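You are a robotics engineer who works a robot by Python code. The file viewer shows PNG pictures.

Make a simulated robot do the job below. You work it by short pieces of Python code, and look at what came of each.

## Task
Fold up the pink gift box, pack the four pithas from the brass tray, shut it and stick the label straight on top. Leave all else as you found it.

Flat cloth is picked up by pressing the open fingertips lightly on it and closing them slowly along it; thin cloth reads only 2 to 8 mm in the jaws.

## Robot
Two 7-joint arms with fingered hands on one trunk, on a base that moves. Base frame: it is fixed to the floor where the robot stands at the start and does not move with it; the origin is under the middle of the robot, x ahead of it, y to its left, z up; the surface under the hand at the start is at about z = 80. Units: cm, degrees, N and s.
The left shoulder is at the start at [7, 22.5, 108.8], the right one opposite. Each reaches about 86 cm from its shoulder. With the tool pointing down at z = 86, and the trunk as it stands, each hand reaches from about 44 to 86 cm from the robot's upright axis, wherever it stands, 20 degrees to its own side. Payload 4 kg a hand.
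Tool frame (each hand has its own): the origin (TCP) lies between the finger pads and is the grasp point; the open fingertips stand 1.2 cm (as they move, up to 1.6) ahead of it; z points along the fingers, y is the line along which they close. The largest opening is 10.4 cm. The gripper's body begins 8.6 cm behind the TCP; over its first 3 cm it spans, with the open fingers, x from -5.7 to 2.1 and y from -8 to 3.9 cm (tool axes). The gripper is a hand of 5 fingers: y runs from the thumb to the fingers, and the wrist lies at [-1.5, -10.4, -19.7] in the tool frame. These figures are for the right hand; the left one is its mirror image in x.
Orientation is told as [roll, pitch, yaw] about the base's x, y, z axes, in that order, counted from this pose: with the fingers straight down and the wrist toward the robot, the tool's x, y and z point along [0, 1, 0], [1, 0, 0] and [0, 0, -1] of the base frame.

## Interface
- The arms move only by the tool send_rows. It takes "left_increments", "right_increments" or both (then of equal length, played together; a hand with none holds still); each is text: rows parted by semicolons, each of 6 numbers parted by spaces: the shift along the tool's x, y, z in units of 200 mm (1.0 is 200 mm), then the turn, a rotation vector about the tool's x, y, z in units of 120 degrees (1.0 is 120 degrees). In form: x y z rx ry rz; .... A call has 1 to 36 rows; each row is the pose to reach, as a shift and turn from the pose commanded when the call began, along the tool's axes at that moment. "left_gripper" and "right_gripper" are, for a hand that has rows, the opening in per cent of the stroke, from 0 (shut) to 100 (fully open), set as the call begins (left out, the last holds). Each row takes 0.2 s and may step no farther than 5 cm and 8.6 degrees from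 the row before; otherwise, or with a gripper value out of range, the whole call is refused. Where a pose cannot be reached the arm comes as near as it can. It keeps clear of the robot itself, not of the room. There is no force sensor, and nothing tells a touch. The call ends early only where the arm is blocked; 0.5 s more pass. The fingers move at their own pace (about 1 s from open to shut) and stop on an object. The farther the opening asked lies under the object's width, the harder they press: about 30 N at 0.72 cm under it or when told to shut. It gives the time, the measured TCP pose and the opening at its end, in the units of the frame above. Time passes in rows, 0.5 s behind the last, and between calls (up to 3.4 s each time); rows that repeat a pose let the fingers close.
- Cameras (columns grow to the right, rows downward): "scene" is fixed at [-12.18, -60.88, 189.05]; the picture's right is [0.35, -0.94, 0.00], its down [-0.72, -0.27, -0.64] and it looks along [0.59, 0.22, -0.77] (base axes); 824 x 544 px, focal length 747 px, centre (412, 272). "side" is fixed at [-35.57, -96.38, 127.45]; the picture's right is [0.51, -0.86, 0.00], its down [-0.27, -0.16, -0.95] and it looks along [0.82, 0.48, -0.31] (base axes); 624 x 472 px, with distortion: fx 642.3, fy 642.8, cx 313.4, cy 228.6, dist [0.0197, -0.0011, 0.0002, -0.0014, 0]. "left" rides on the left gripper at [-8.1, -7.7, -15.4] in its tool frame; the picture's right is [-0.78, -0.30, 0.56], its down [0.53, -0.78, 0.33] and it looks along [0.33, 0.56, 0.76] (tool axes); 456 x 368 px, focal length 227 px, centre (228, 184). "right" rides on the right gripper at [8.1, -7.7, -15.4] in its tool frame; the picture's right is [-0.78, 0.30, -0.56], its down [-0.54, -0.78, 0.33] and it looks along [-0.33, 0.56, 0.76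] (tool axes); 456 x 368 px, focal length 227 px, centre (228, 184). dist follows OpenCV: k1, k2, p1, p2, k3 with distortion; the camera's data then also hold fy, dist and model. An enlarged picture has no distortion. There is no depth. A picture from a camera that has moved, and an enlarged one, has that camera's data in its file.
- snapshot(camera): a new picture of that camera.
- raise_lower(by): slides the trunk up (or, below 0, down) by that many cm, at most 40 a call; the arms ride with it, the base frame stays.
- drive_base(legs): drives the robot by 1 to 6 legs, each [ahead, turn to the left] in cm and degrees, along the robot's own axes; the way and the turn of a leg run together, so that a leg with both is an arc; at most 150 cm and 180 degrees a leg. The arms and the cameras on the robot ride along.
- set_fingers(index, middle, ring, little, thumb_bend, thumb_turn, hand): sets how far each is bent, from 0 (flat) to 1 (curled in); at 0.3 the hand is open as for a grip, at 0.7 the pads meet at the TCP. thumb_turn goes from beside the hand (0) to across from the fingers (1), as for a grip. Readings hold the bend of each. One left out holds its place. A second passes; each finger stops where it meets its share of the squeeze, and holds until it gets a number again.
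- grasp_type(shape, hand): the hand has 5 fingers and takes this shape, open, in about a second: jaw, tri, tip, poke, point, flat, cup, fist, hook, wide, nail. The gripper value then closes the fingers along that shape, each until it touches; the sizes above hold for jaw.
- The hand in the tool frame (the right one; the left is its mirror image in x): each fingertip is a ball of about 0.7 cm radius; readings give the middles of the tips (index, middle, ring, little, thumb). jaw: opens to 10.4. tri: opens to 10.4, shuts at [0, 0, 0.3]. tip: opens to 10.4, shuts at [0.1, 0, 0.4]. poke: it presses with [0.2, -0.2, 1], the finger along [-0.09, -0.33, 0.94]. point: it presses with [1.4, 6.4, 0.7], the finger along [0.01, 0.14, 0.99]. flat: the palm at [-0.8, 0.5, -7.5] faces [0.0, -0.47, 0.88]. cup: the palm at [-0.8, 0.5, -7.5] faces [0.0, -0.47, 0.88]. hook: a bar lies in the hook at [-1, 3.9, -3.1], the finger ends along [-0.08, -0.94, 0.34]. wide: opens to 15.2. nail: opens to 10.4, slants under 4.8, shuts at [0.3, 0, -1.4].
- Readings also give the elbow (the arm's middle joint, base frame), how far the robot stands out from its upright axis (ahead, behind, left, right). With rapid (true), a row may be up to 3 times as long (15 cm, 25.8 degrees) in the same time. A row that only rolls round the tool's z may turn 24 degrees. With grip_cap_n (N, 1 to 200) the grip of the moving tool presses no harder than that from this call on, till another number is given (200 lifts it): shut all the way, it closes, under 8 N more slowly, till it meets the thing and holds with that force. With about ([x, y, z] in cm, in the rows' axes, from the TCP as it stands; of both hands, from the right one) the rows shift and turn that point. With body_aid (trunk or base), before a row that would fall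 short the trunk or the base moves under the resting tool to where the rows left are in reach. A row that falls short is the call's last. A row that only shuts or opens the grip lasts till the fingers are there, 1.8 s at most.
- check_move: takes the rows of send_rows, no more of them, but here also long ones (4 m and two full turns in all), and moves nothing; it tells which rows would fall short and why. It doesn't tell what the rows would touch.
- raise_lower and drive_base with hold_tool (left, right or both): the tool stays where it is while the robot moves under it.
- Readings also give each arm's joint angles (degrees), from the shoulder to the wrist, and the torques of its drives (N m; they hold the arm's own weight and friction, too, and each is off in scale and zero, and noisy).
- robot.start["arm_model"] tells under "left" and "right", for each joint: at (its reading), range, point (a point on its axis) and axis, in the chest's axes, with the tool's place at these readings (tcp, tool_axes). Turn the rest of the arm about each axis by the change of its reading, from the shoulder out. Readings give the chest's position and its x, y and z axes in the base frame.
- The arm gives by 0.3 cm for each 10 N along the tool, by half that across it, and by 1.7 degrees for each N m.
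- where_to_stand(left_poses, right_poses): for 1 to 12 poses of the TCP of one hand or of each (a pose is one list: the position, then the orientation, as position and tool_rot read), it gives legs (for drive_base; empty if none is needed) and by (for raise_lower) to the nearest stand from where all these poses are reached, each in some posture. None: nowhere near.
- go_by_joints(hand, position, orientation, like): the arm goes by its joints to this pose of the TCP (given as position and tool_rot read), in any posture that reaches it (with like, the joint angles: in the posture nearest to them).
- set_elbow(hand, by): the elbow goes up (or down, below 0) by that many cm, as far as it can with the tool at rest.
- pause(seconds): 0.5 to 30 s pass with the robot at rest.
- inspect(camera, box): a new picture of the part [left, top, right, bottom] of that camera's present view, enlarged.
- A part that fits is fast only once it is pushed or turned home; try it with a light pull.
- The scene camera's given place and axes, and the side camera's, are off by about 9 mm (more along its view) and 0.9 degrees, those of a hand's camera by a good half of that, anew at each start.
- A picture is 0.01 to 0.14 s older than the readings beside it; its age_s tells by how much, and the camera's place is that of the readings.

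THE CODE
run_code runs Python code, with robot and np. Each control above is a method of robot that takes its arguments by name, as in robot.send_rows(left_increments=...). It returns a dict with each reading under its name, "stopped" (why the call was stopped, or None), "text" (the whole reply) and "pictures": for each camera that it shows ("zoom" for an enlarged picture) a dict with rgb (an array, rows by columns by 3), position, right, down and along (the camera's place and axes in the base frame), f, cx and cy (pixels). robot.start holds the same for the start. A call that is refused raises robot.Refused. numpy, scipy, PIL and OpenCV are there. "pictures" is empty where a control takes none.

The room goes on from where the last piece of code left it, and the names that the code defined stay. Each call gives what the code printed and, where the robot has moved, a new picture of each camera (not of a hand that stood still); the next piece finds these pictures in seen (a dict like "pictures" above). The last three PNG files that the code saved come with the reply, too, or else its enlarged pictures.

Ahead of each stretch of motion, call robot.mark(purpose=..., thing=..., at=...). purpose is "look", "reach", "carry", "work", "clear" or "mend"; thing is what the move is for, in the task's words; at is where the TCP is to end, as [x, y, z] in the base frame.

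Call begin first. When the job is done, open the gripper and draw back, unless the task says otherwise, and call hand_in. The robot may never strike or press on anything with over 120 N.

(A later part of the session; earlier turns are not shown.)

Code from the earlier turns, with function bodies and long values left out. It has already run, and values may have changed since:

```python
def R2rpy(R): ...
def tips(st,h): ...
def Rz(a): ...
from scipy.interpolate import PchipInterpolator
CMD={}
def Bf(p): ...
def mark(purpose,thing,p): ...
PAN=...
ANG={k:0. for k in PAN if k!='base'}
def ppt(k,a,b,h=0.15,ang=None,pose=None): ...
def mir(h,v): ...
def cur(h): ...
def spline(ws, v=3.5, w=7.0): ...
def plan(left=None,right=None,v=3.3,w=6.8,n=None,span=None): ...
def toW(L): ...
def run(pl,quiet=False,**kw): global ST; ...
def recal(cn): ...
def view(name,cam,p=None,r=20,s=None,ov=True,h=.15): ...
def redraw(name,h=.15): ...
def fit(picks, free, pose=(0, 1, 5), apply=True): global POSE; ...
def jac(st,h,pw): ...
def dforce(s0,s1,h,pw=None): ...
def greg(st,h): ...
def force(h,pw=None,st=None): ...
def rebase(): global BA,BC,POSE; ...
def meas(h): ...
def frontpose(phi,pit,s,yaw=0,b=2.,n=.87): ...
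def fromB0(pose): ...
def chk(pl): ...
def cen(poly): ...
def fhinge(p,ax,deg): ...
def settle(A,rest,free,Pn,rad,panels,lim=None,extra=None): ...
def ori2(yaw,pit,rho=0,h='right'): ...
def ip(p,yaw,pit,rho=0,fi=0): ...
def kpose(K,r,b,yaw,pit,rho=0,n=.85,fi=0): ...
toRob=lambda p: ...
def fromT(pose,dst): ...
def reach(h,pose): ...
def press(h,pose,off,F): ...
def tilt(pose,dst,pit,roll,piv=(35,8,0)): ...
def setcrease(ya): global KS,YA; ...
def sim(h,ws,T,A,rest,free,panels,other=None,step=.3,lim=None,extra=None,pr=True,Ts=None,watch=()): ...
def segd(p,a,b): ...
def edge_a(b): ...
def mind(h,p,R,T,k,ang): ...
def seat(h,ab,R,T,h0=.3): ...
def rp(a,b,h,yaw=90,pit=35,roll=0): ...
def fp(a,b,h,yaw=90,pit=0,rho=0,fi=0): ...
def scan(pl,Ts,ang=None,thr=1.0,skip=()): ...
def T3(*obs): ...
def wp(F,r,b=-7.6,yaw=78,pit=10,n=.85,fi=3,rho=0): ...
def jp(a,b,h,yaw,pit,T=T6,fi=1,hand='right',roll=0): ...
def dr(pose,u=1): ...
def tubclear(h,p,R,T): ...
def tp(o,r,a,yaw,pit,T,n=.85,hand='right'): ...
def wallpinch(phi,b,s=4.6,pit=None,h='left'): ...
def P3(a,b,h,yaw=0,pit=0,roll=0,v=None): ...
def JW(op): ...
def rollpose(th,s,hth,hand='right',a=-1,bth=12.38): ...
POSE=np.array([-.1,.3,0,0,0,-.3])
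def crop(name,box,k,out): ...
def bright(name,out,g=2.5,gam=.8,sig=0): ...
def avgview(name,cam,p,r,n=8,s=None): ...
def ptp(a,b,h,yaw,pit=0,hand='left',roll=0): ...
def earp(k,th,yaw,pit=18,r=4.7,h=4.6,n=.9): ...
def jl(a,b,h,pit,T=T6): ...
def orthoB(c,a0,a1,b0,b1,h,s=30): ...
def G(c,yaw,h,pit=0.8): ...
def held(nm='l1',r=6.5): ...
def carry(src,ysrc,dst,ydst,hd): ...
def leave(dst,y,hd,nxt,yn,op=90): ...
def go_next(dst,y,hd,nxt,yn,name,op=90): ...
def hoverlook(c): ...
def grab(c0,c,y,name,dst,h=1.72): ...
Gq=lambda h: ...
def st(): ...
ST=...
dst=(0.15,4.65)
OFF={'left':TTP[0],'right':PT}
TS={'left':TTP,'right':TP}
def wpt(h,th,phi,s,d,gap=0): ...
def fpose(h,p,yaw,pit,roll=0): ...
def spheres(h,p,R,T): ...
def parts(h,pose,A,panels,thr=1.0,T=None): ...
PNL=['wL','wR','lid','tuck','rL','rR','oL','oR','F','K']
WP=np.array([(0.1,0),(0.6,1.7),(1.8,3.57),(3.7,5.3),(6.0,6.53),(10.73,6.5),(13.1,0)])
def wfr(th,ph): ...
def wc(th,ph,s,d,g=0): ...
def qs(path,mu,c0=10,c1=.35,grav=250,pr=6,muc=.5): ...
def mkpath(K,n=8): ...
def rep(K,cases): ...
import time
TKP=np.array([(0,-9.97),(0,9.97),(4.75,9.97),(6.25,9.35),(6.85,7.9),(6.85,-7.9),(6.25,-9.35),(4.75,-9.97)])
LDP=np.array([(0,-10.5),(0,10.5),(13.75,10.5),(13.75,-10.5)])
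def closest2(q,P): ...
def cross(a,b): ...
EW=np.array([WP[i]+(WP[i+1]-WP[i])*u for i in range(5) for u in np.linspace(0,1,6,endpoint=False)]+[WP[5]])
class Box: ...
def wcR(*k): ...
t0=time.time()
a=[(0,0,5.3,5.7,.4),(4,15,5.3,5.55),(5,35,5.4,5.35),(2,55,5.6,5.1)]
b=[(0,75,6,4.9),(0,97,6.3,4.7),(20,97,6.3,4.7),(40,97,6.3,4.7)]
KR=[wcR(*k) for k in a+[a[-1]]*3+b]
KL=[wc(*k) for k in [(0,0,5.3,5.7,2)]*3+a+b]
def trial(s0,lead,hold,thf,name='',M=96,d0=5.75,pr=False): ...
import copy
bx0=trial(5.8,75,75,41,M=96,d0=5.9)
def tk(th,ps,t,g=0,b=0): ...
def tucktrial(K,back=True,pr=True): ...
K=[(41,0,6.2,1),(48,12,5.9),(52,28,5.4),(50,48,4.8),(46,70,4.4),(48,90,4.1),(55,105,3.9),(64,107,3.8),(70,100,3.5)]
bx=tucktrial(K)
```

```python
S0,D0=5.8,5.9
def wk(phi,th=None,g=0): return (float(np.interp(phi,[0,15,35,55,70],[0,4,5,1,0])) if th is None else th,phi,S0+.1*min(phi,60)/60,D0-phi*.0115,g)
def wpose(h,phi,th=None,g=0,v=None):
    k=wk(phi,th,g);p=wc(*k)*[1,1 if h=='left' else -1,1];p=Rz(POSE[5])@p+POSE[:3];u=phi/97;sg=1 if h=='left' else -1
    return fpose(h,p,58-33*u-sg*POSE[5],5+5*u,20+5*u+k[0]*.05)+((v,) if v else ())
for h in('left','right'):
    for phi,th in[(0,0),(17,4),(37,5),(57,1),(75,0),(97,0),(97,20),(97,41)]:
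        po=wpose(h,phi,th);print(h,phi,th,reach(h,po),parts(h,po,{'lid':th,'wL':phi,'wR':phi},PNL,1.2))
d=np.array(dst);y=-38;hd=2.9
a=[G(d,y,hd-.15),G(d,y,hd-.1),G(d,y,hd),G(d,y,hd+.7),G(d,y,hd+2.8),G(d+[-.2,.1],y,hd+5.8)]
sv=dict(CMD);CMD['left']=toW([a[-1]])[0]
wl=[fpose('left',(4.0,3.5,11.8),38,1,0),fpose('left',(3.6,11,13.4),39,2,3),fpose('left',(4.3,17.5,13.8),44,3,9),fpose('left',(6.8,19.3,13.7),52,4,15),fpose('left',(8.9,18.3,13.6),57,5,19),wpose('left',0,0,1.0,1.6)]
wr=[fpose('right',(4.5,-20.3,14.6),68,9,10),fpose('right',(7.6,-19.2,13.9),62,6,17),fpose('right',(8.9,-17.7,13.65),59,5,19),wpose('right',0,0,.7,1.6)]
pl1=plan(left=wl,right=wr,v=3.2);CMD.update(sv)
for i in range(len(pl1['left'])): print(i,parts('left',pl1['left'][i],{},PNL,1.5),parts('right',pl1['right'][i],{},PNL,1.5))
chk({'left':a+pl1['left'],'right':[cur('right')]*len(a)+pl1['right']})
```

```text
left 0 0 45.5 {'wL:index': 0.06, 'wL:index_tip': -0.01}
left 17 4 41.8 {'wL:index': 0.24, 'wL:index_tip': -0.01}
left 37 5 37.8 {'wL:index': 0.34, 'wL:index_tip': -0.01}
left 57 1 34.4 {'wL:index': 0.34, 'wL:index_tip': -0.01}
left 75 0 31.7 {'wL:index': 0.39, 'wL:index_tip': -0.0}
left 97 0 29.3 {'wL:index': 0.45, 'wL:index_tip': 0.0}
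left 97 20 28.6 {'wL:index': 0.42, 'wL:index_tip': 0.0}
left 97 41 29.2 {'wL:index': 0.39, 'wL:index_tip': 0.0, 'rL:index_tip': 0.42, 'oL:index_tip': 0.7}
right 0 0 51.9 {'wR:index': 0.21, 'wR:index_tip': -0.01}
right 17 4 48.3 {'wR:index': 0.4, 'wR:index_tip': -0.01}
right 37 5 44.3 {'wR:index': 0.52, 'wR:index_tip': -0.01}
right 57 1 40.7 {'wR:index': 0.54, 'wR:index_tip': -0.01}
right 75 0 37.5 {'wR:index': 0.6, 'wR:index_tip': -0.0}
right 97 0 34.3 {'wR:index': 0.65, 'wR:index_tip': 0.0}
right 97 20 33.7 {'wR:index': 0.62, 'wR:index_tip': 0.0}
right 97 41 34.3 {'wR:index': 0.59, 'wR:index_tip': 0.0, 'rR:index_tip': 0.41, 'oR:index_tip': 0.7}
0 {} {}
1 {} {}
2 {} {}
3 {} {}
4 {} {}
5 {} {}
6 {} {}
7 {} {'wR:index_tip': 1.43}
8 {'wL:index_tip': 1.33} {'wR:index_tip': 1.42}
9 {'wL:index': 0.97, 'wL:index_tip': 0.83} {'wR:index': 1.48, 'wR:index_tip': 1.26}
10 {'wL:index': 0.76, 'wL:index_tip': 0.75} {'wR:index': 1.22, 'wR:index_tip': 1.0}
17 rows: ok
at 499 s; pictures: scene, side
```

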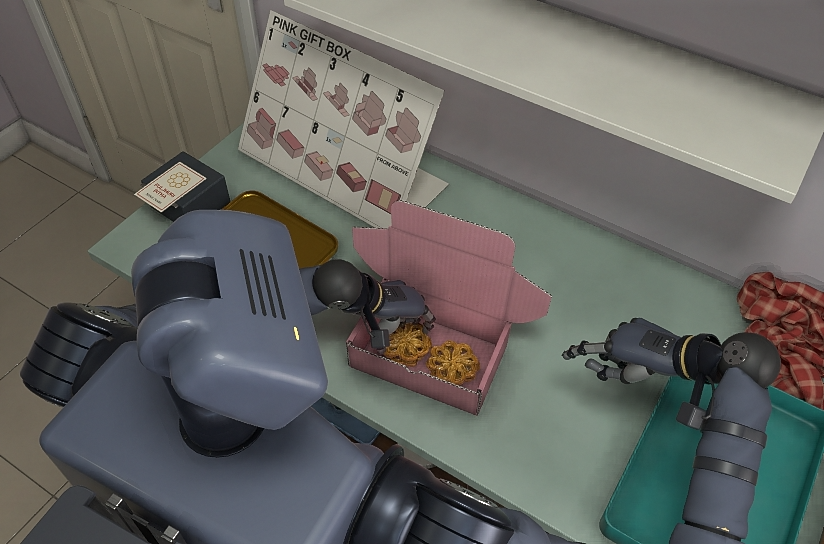

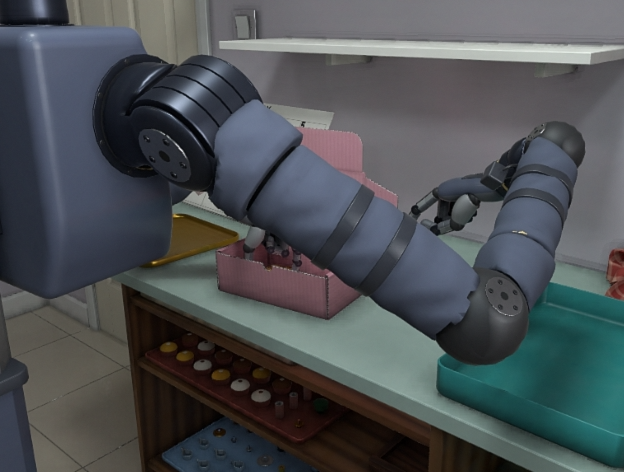

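```python
print(Bf(ST['right_elbow']).round(1),Bf(ST['left_elbow']).round(1))
mark('clear','last pitha in the gift box',a[-1][0])
if run({'left':a},quiet=True,left_gripper=88):
    mark('reach','wings of the gift box lid',pl1['right'][-1][0])
    run(pl1,left_gripper=100)
    print(Bf(ST['right_elbow']).round(1),Bf(ST['left_elbow']).round(1),ST['left_fingertips'])
    view('s1','scene',[5,0,12],19)
    view('l1','left',[7,15,14],10);view('r1','right',[7,-15,14],10)
```

```text
[-31.9 -43.8  19.3] [-20.6  39.   12.8]
t 503.5 stopped None
left B [ 5.92 21.44 13.27] rpy [-20.1  -5.1 -58.2] err [ 0.07 -0.01 -0.11] [-0.1  0.  -0.2] open 9.2 tip [0.31, 0.93, 0.95, 0.96, 0.34, 0.97]
   tips [[8.94, 16.42, 13.63], [7.69, 23.38, 17.43], [8.97, 24.51, 17.52], [9.99, 25.47, 17.75], [2.79, 26.36, 12.61]]
   q [39.0, 42.5, -25.6, 94.0, 89.6, -82.4, -20.4] tau [13.01, 4.85, 5.3, 3.43, 0.56, 0.54, -0.07]
right B [  6.23 -22.3   12.77] rpy [19.8 -5.  58. ] err [-0.17  0.09  0.22] [-0.1 -0.2 -0. ] open 9.6 point [0.29, 1.0, 1.0, 1.0, 0.98, 0.87]
   tips [[8.43, -16.34, 13.8], [8.03, -24.72, 17.82], [9.24, -25.93, 17.78], [10.35, -26.53, 17.72], [7.1, -19.64, 16.1]]
   q [44.6, 37.9, -22.5, 77.7, 89.6, -93.1, -36.1] tau [14.74, 8.98, 4.53, 2.14, 0.76, 0.4, -0.2]
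[-22.5 -38.7  20.4] [-20.2  47.8  19.4] [[-0.02, 5.86, 0.18], [0.93, -0.35, -4.82], [2.47, -0.63, -5.5], [3.67, -0.88, -6.21], [-0.02, -5.87, 0.16]]
at 509 s; pictures: scene, right, left, side, s1.png, l1.png, r1.png
```

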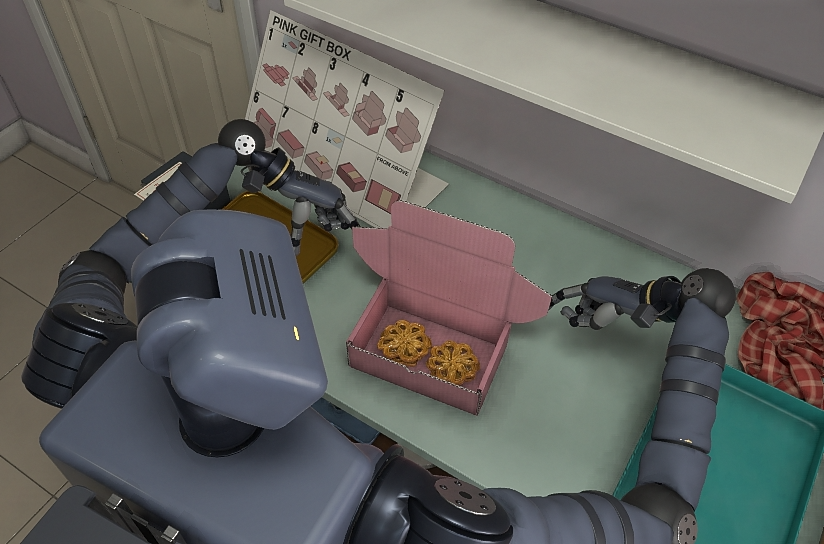

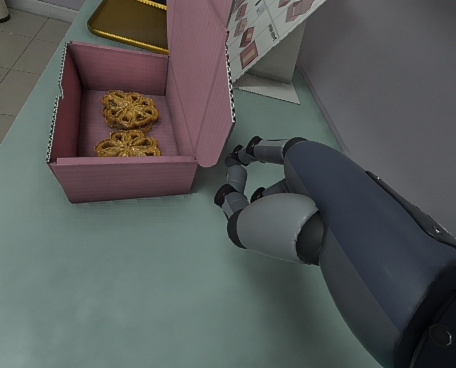

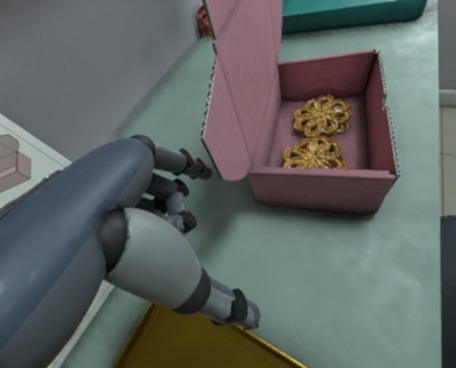

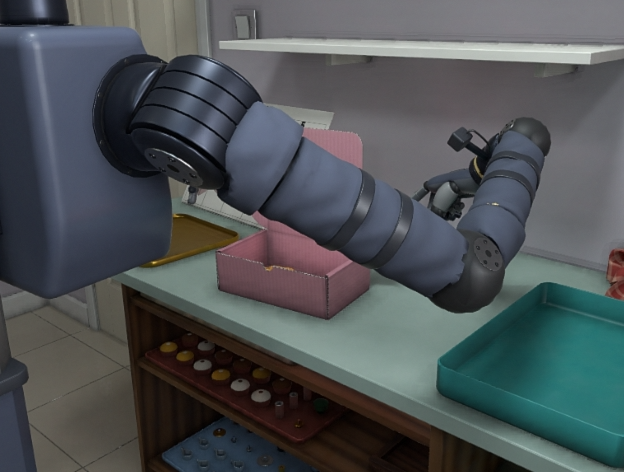

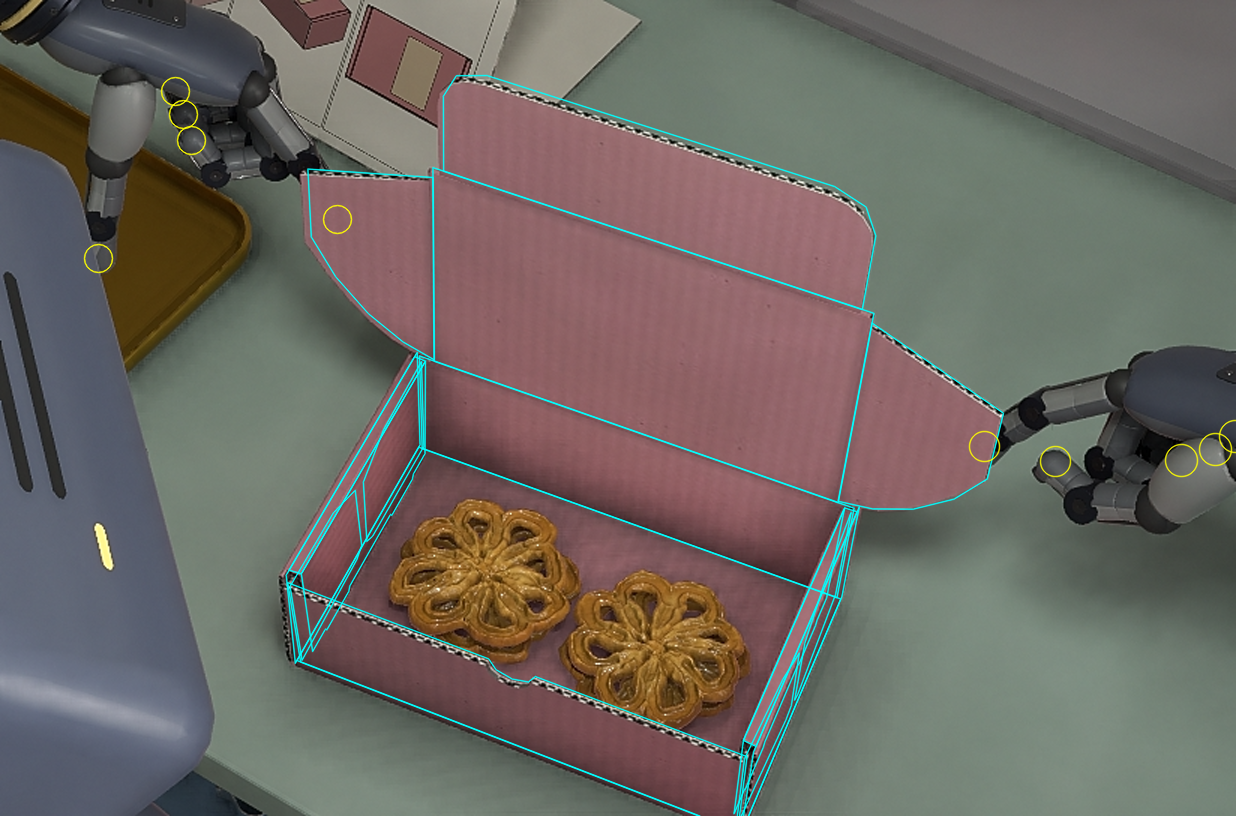

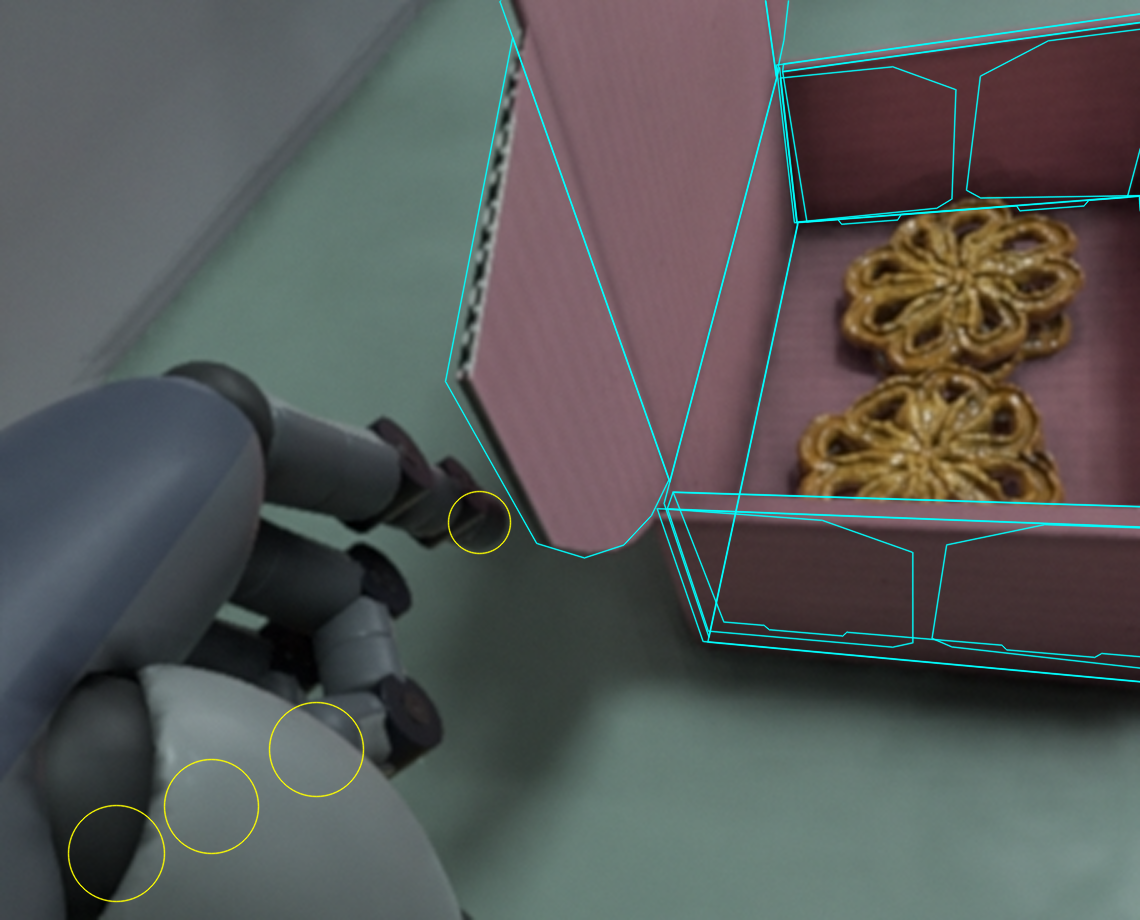

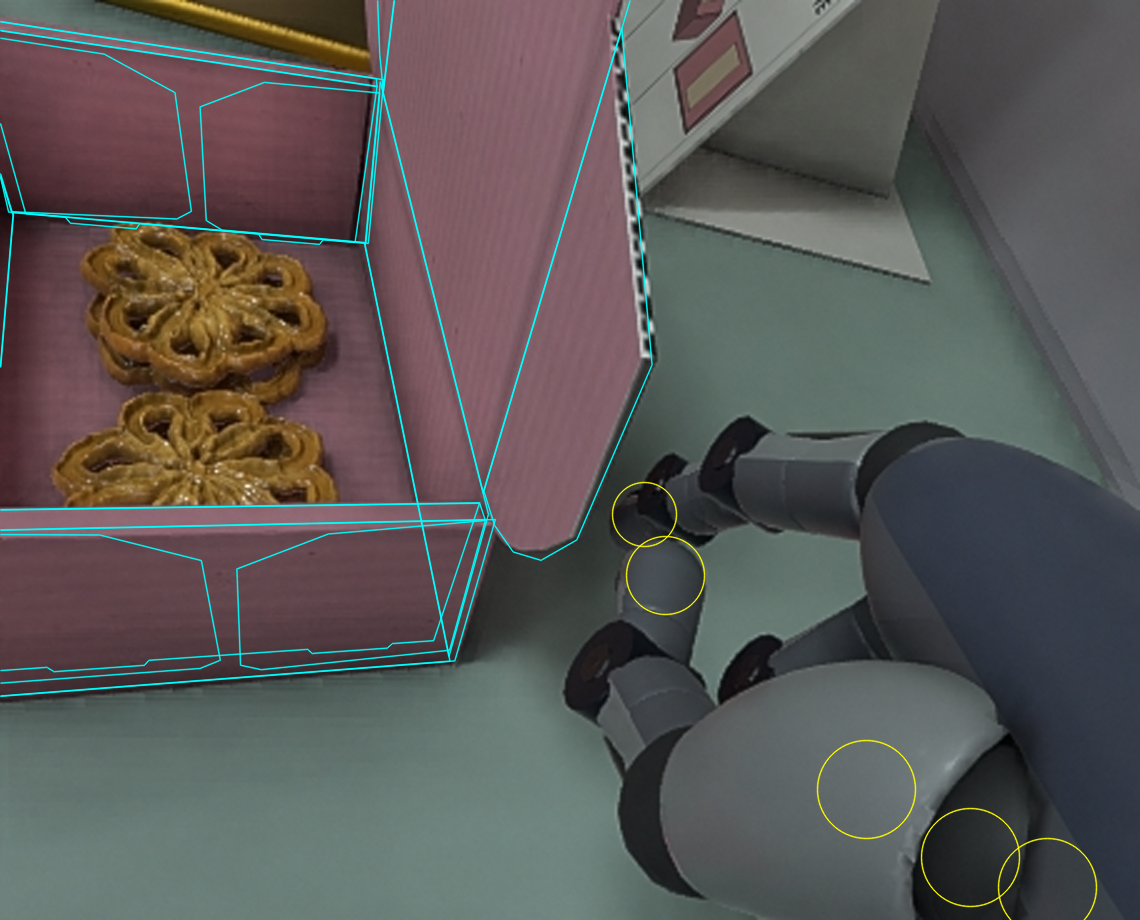

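```python
pl={'right':[wpose('right',p) for p in(4,13,24,36,48,59,69,75)]}
if chk(pl):
    mark('work','right wing of the gift box lid',pl['right'][-1][0])
    run(pl);ANG.update(lid=0,wR=75)
    view('s1','scene',[5,0,12],19)
    view('l1','left',[5,0,14],18);view('r1','right',[4,-11,14],11)
```

```text
8 rows: ok
t 513.4 stopped None
left B [ 5.92 21.45 13.3 ] rpy [-20.   -5.2 -58. ] err [ 0.07  0.   -0.08] [-0.2 -0.1 -0. ] open 9.2 tip [0.31, 0.93, 0.95, 0.96, 0.34, 0.97]
   tips [[8.95, 16.44, 13.67], [7.68, 23.4, 17.47], [8.95, 24.54, 17.55], [9.97, 25.49, 17.79], [2.77, 26.36, 12.63]]
   q [39.0, 42.5, -25.5, 94.1, 89.6, -82.4, -20.4] tau [12.67, 5.12, 5.11, 3.6, 0.51, 0.59, -0.07]
right B [ -2.19 -16.97  12.31] rpy [23.5 -8.9 32.5] err [-0.09  0.03  0.16] [-0.3 -0.2 -0.1] open 9.6 point [0.29, 1.0, 1.0, 1.0, 0.98, 0.87]
   tips [[2.33, -12.69, 13.93], [-1.7, -20.38, 17.08], [-1.1, -21.97, 16.91], [-0.35, -22.98, 16.77], [-0.36, -15.24, 15.86]]
   q [15.1, 46.6, -9.8, 116.2, 80.1, -70.5, -0.5] tau [9.18, 12.55, 4.68, 2.13, 0.55, 0.78, -0.23]
at 519 s; pictures: scene, right, side, s1.png, l1.png, r1.png
```

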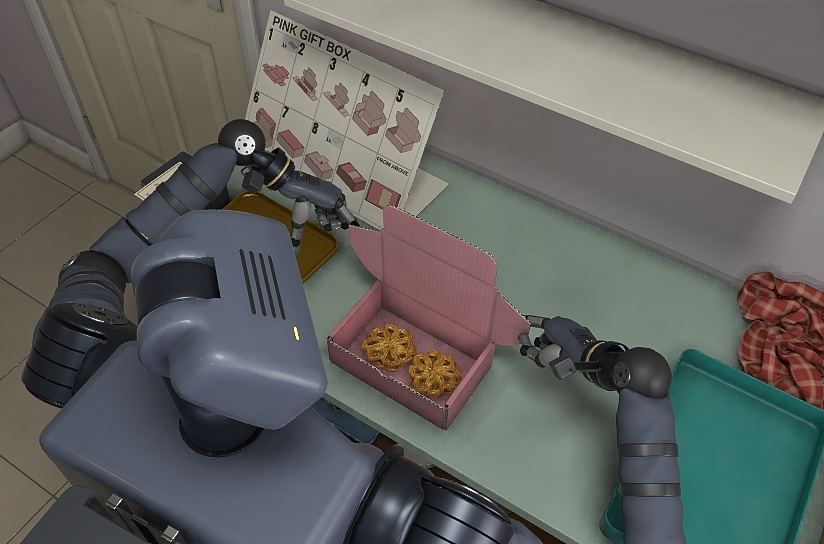

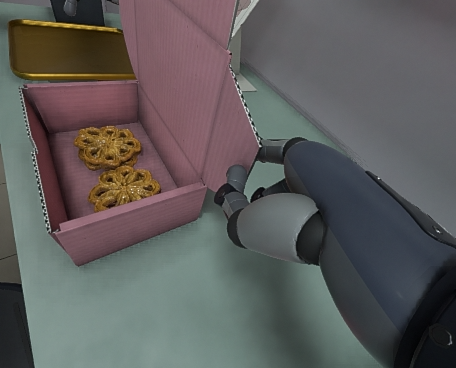

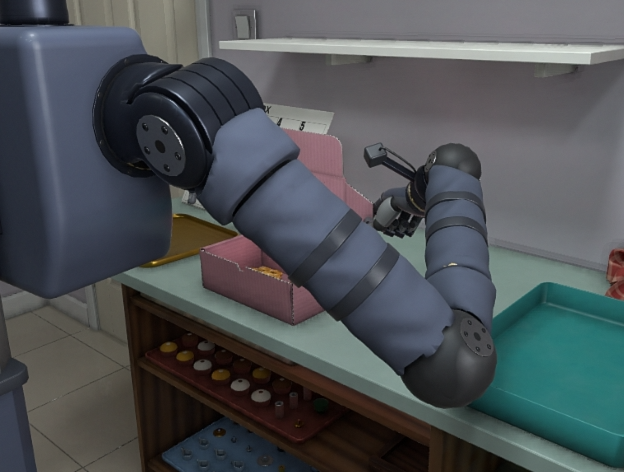

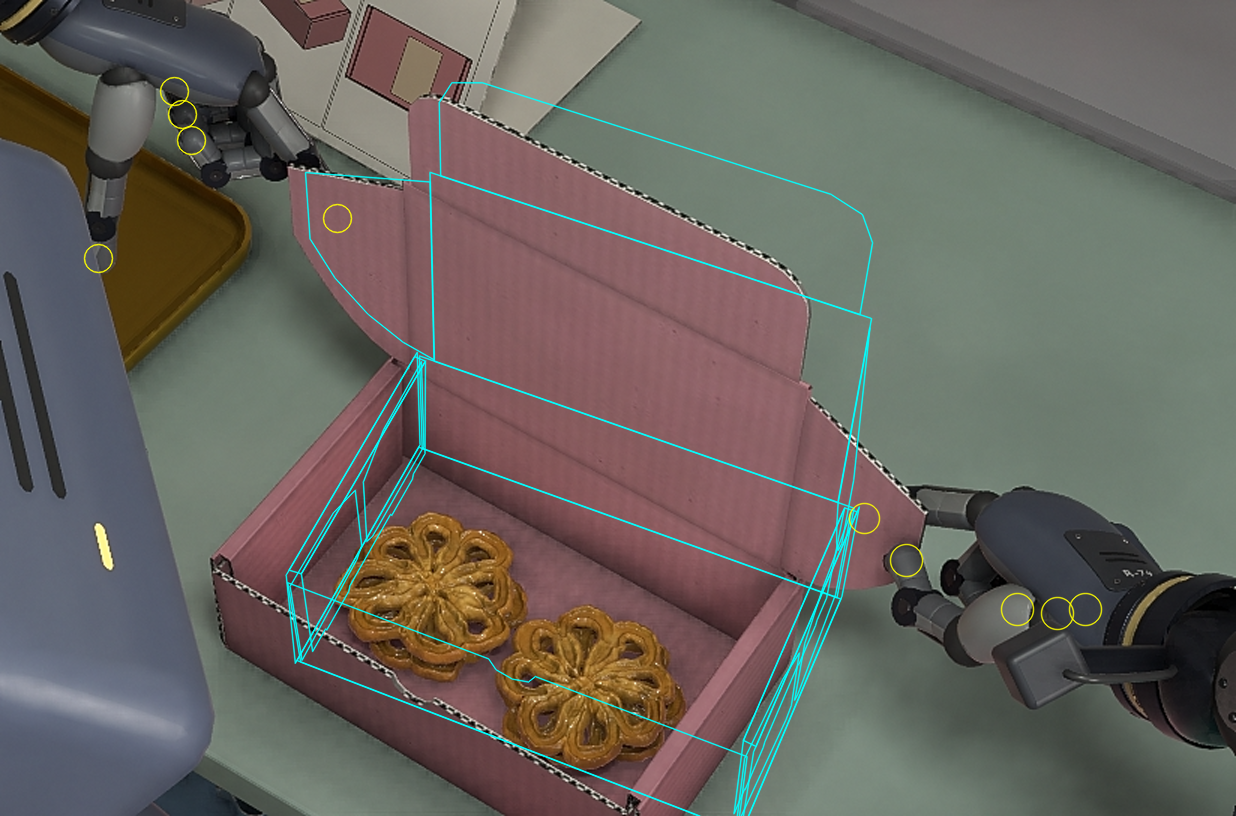

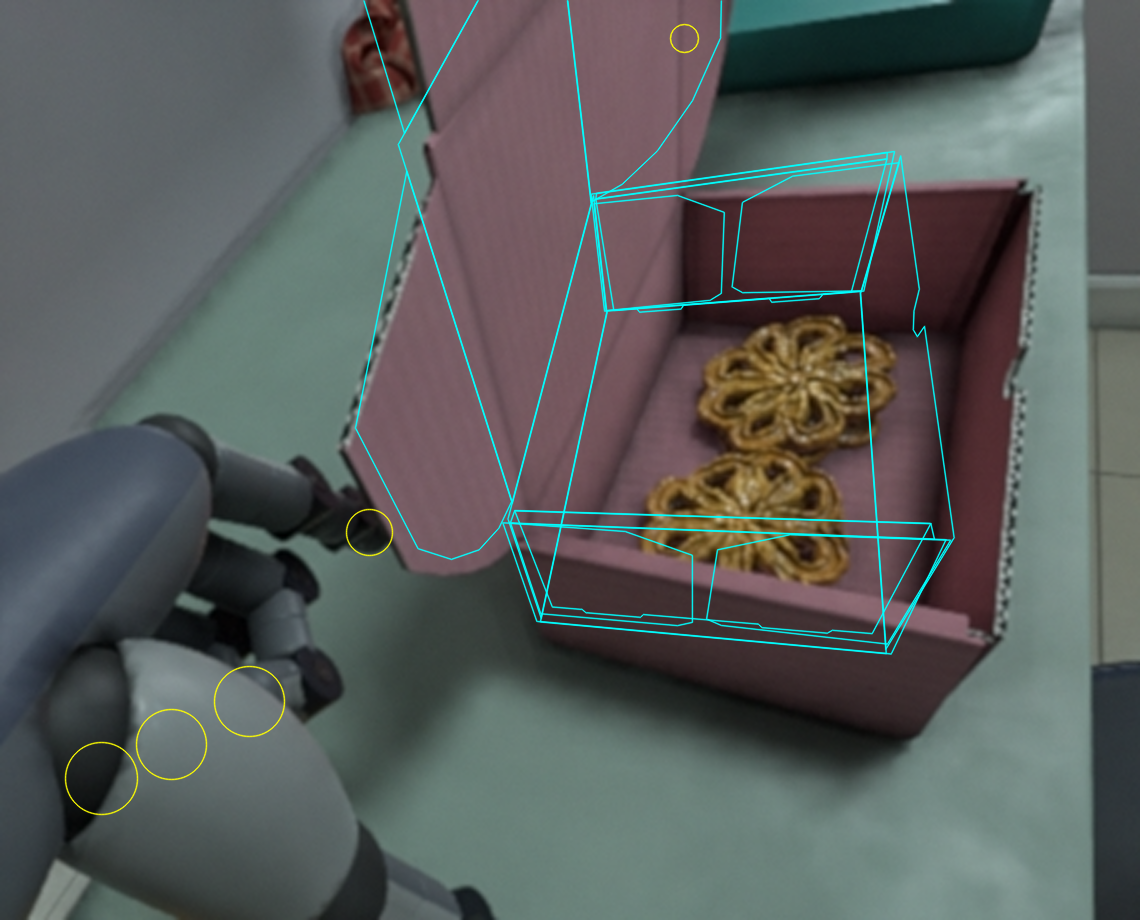

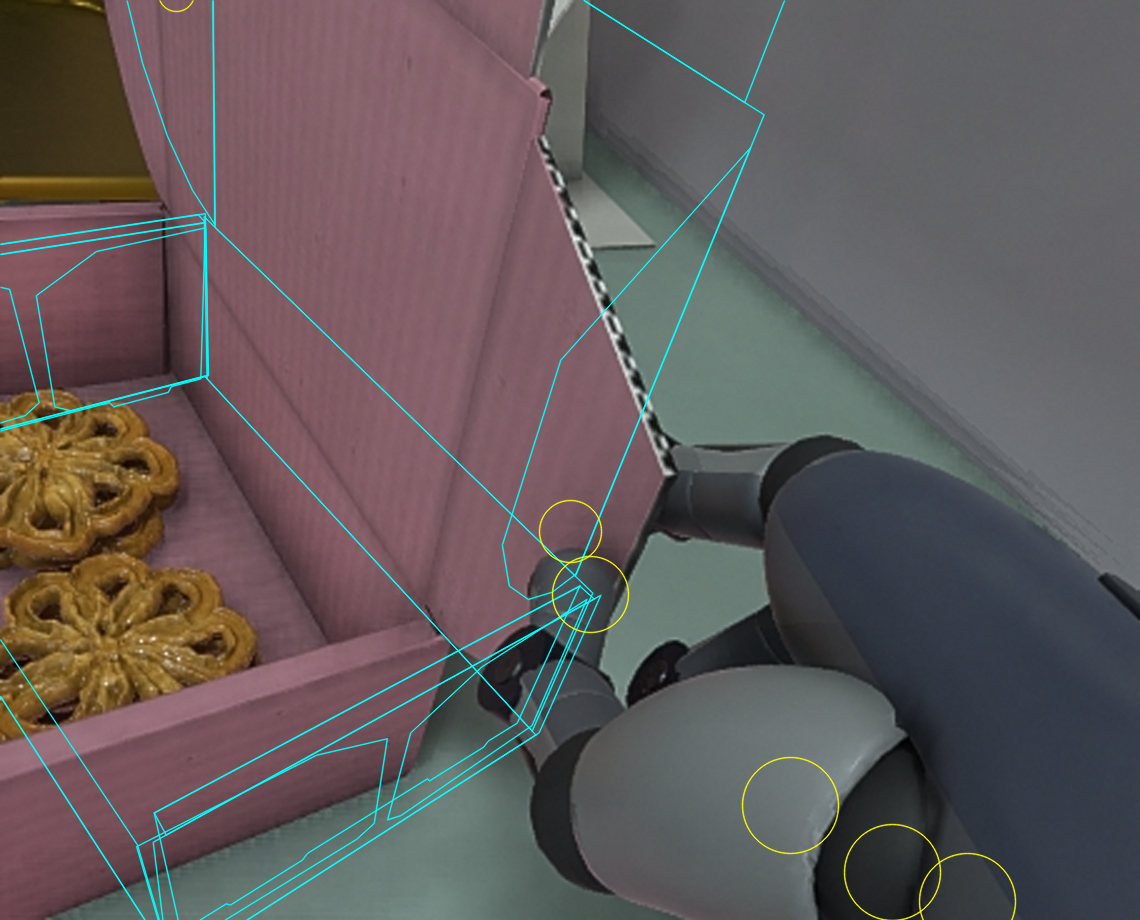

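```python
picks=[('s1','F',(-14.57,11.3,0.15),(214,564)),('s1','tuck',(28.45,-9.97,.3),(801,381)),('s1','wR',(25.43,-17.0,.3),(922,515)),('s1','wL',(25.43,17.0,.3),(289,169)),('s1','wL',(20.7,17.03,.3),(294,232)),('s1','wL',(27.8,10.5,.3),(402,190)),('s1','wR',(27.8,-10.5,.3),(808,402)),('s1','base',(-7.18,11.45,0),(227,648)),('s1','lid',(14.8,-10.5,.3),(786,573)),
('r1','wR',(25.43,-17.0,.15),(670,474)),('r1','wR',(27.8,-10.5,.15),(543,140)),('r1','lid',(14.8,-10.5,.3),(427,606)),('l1','wL',(25.43,17.0,.15),(346,443)),('l1','wL',(27.8,10.5,.15),(433,178)),('l1','F',(-14.57,11.3,.15),(998,640)),('l1','F',(-14.57,-11.3,.15),(1038,188))]
ANG.update(wR=10);fit(picks,['lid','wR','wL'])
view('s1','scene',[3,0,12],22)
print([(b,edge_a(b)) for b in(-12,0,12)],[ppt('base',-7.2,b,0).round(1) for b in(-11.5,11.5)],Bf(ST['right_elbow']))
```

```text
pose [ -2.76   2.33   0.     0.     0.   -10.51] {'lid': -0.4, 'wR': 7.7, 'wL': 1.1} res [0.12 0.26 0.06 0.03 0.16 0.09 0.15 0.08 0.38 0.11 0.13 0.07 0.24 0.18
 0.18 0.07]
[(-12, np.float64(-17.626495581084193)), (0, np.float64(-15.680929126879168)), (12, np.float64(-13.735362672674146))] [array([-11.9,  -7.7,   0. ]), array([-7.7, 15. ,  0. ])] [-35.07212786 -41.79254512  16.26460014]
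at 521 s; pictures: s1.png
```

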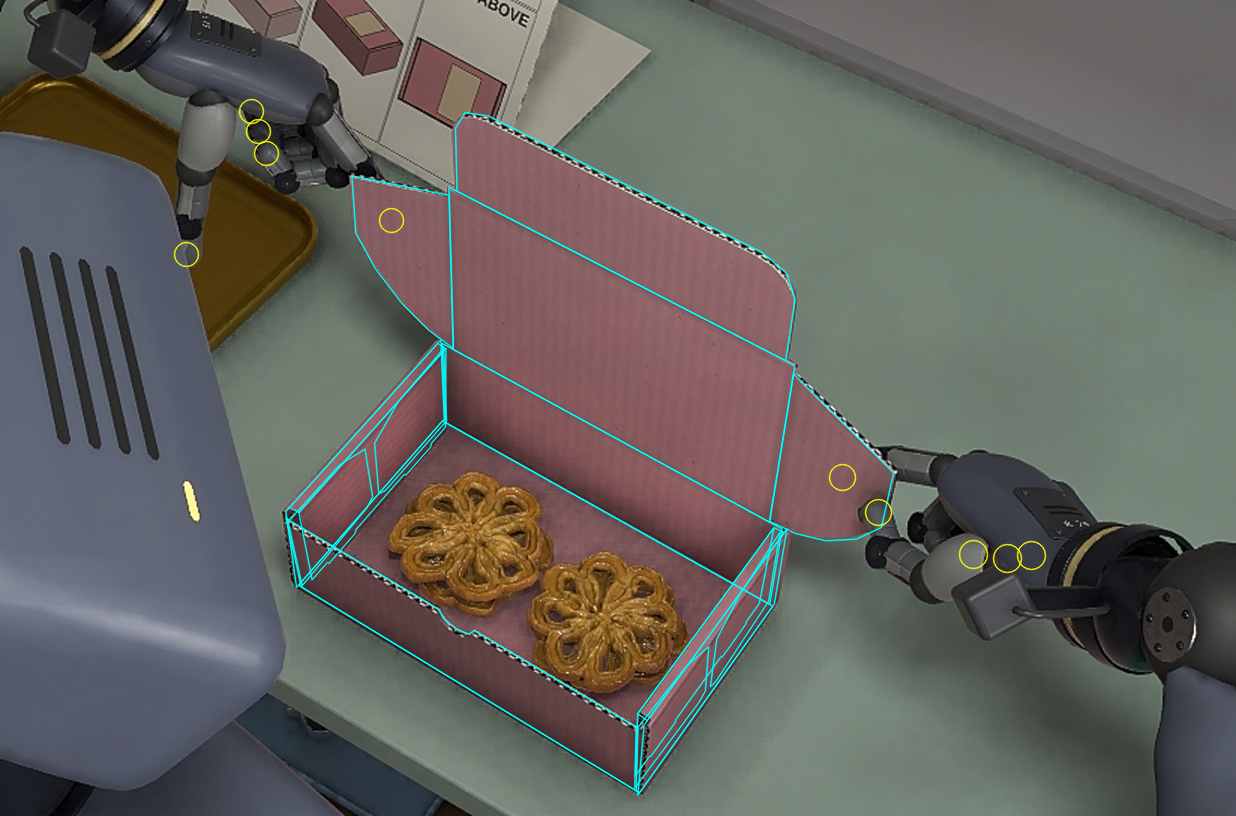

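```python
rebase()
for k in('oR','rR','iR'): print(k,PAN[k][:3],np.round(PAN[k][3],2).tolist()[:4])
print([ppt('rR',0,PAN['rR'][3][i][1],0).round(2) for i in range(4)],ppt('iR',0,PAN['iR'][1][1]-3,0).round(2),ppt('oR',0,-14,0).round(2))
for h in('left','right'):
    _,Jw=jac(ST,h,np.zeros(3));print(h,'shoulder',Bf(Jw[1][1]).round(1),Bf(tips(ST,h))[[0,4]].round(2),R2rpy(meas(h)[1]))
TTP=np.array([mir('left',t) for t in ST['left_fingertips']]);OFF['left']=TTP[0];TS['left']=TTP;print(TTP)
view('s1','scene',[0,11,8],8);view('l1','left',[0,11,8],9);view('r1','right',[1,-11,8],9)
```

```text
box [ 51.22 -36.94  79.79] -12.89
oR ('base', (0, -11.5), (-1, 0, 0)) [[-7.2, -11.5], [7.2, -11.5], [7.2, -19.17], [-7.2, -19.17]]
rR ('oR', (0, -19.17), (-1, 0, 0)) [[-6.9, -19.17], [6.9, -19.17], [6.85, -19.78], [-6.85, -19.78]]
iR ('rR', (0, -19.78), (-1, 0, 0)) [[-6.85, -19.78], [6.85, -19.78], [6.5, -27.03], [5.1, -27.03]]
[array([  0.  , -11.51,   7.97]), array([  0.  , -11.51,   7.97]), array([  0.  , -10.9 ,   7.99]), array([  0.  , -10.9 ,   7.99])] [  0.   -10.74   4.84] [  0.   -11.65   2.65]
left shoulder [-39.7  17.8  37.8] [[ 8.94 16.01 13.67]
 [ 1.06 24.63 12.63]] [-20.          -5.2        -47.50738439]
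right shoulder [-34.3 -26.9  37.8] [[  7.74 -13.84  13.93]
 [  5.57 -16.84  15.86]] [23.5        -8.9        42.99261561]
[[ 0.02  5.86  0.18]
 [-0.93 -0.35 -4.82]
 [-2.47 -0.63 -5.5 ]
 [-3.67 -0.88 -6.21]
 [ 0.02 -5.87  0.16]]
at 528 s; pictures: s1.png, l1.png, r1.png
```

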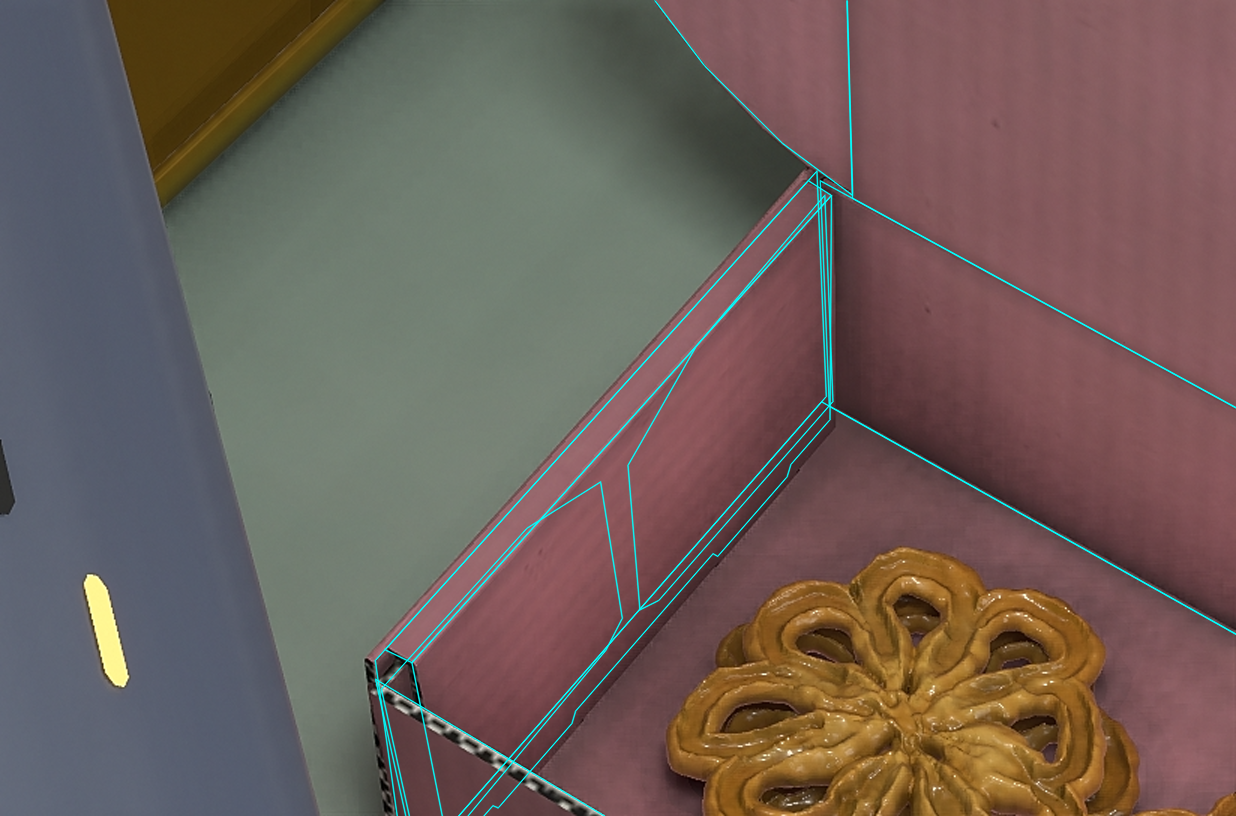

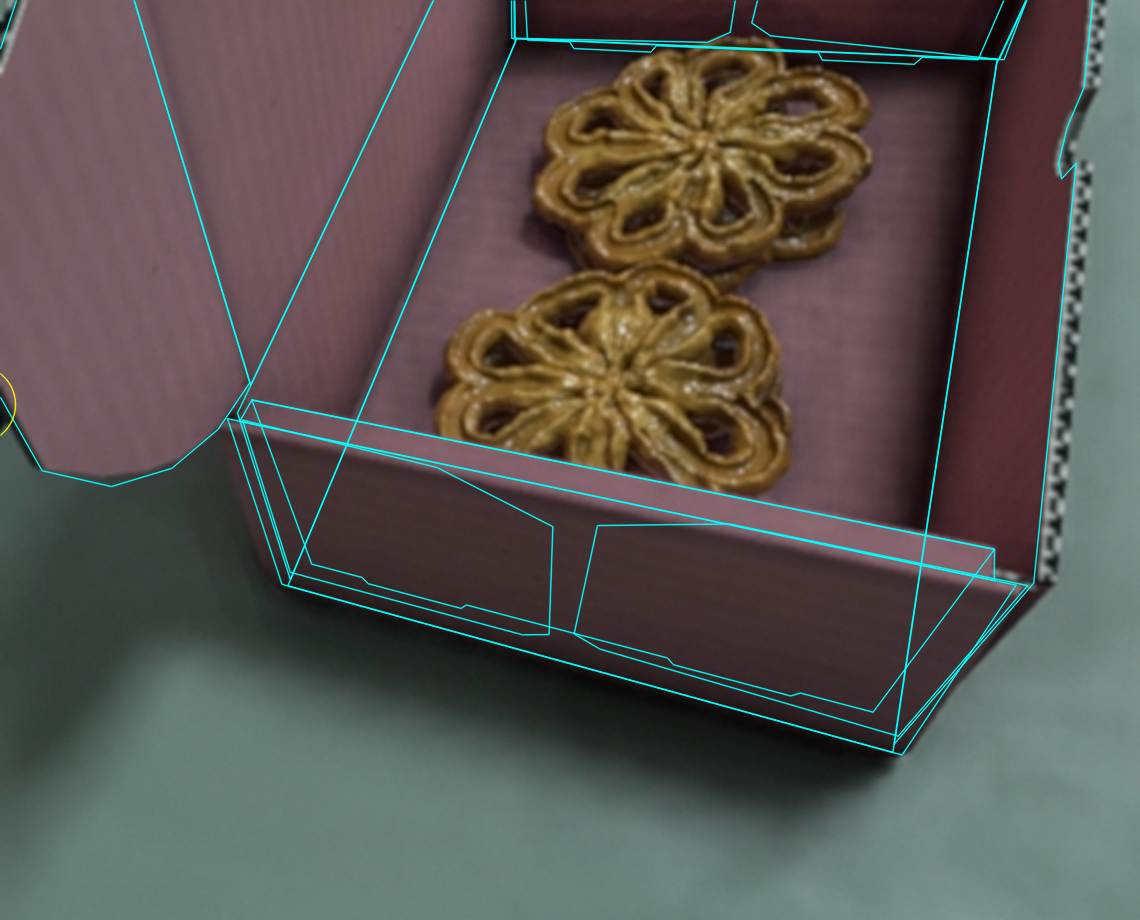

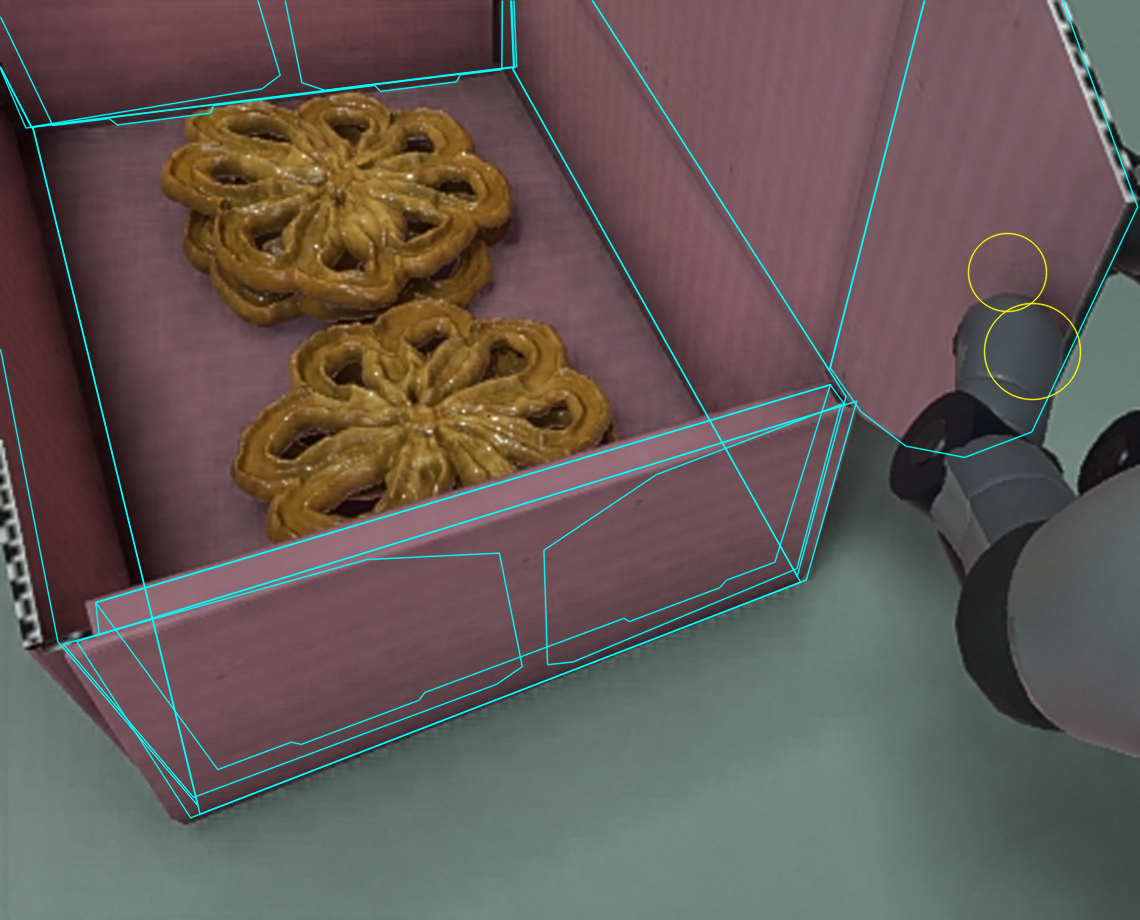

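```python
POSE[0]=-0.15;rebase()
PL0=fpose('left',(0,11.2,8.68),50,-2,8);PLp=press('left',PL0,OFF['left'],[0,0,-12])
wl=[fpose('left',(8.7,17.9,13.0),48,4,20),fpose('left',(6.7,18.5,12.3),48,3,19),fpose('left',(3.6,16.2,11.3),49,1,15),fpose('left',(0.7,12.2,10.2),50,-1,10),fpose('left',(0,11.2,9.2),50,-2,8)+(1.6,),PLp+(.6,)]
def rw(phi,s,d,y,p,r,g=0,th=0): return fpose('right',wcR(th,phi,s,d,g),y,p,r)
wr=[rw(6,5.9,4.6,48,7,22,.55),rw(6,5.6,5.85,56,5,20,.4)]
pl=plan(left=wl,right=wr,v=2.9,span={'right':(0,.7)})
for i in range(len(pl['left'])): print(i,reach('left',pl['left'][i]),parts('left',pl['left'][i],{},PNL,1.2),parts('right',pl['right'][i],{},PNL,1.))
chk(pl)
RS=[(10,5.6,5.8,55,5,20),(20,5.6,5.65,52,5,20),(31,5.55,5.5,49,5,19),(43,5.45,5.3,46,5,18),(55,5.2,5.05,43,5,17),(67,4.7,4.7,40,4,16),(78,4.0,4.25,37,4,15),(87,3.1,3.7,34,4,13),(93,2.2,3.2,32,3,12),(95.5,1.4,2.95,30,3,10)]
for k in RS: po=rw(*k);print(k[0],reach('right',po),wcR(0,*k[:3]).round(2),parts('right',po,{'wR':k[0],'lid':0},PNL,.9))
PR0=fpose('right',(4.05,-11.07,8.68),30,3,10)
for th in(0,15,30,45,60,70): print(th,reach('right',PR0),parts('right',PR0,{'wR':94,'lid':th},['wR','lid','tuck'],1.5))
```

```text
box [ 51.07 -36.91  79.79] -12.89
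0 47.1 {'wL:index_tip': 1.19} {'wR:index': 0.6, 'wR:index_tip': 0.5, 'wR:thumb': -0.42}
1 45.4 {'wL:index': 0.99} {'wR:index': 0.79, 'wR:index_tip': 0.6, 'wR:thumb': 0.25}
2 42.2 {} {'wR:index': 0.85, 'wR:index_tip': 0.64, 'wR:thumb': 0.78}
3 39.0 {} {'wR:index': 0.86, 'wR:index_tip': 0.64}
4 36.3 {} {'wR:index': 0.85, 'wR:index_tip': 0.6}
5 34.9 {'rL:index_tip': 0.59, 'oL:index_tip': 0.76} {'wR:index': 0.79, 'wR:index_tip': 0.53}
6 34.9 {'rL:index': 1.16, 'rL:index_tip': -0.16, 'oL:index_tip': 0.01} {'wR:index': 0.78, 'wR:index_tip': 0.52}
7 35.1 {'rL:index': 0.57, 'rL:index_tip': -0.7, 'oL:index': 0.72, 'oL:index_tip': -0.6} {'wR:index': 0.78, 'wR:index_tip': 0.52}
8 35.2 {'rL:index': 0.36, 'rL:index_tip': -0.45, 'oL:index': 0.49, 'oL:index_tip': -0.6} {'wR:index': 0.78, 'wR:index_tip': 0.52}
9 rows: ok
10 40.5 [  6.86 -16.36  13.42] {'wR:index': 0.27, 'wR:index_tip': -0.01}
20 38.4 [  5.9  -16.1   13.42] {'wR:index': 0.32, 'wR:index_tip': -0.01}
31 36.1 [  4.93 -15.65  13.37] {'wR:index': 0.36, 'wR:index_tip': -0.01}
43 33.8 [  4.04 -14.96  13.27] {'wR:index': 0.38, 'wR:index_tip': -0.01}
55 31.7 [  3.38 -14.09  13.02] {'wR:index': 0.4, 'wR:index_tip': -0.01}
67 30.2 [  3.04 -13.12  12.52] {'wR:index': 0.4, 'wR:index_tip': -0.0}
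78 29.1 [  3.05 -12.22  11.82] {'wR:index': 0.39, 'wR:index_tip': -0.0}
87 28.4 [  3.38 -11.54  10.92] {'wR:index': 0.35, 'wR:index_tip': -0.0}
93 28.5 [  3.79 -11.18  10.02] {'wR:index': 0.32, 'wR:index_tip': 0.0}
95.5 28.1 [  4.01 -11.06   9.22] {'wR:index': 0.28, 'wR:index_tip': 0.0, 'rR:index_tip': 0.53, 'oR:index_tip': 0.73}
0 28.4 {'wR:index': 0.21, 'wR:index_tip': 0.07}
15 28.4 {'wR:index': 0.16, 'wR:index_tip': -0.1}
30 28.4 {'wR:index': 0.1, 'wR:index_tip': -0.13, 'lid:index': 0.86, 'lid:index_tip': 1.39}
45 28.4 {'wR:index': 0.04, 'wR:index_tip': -0.18, 'lid:index': 0.24, 'lid:index_tip': 0.77}
60 28.4 {'wR:index': 0.1, 'wR:index_tip': -0.23, 'lid:index': 0.18, 'lid:index_tip': 0.13}
70 28.4 {'wR:index': 0.53, 'wR:index_tip': -0.27, 'lid:index': 0.51, 'lid:index_tip': -0.13}
at 530 s; pictures: scene, side
```

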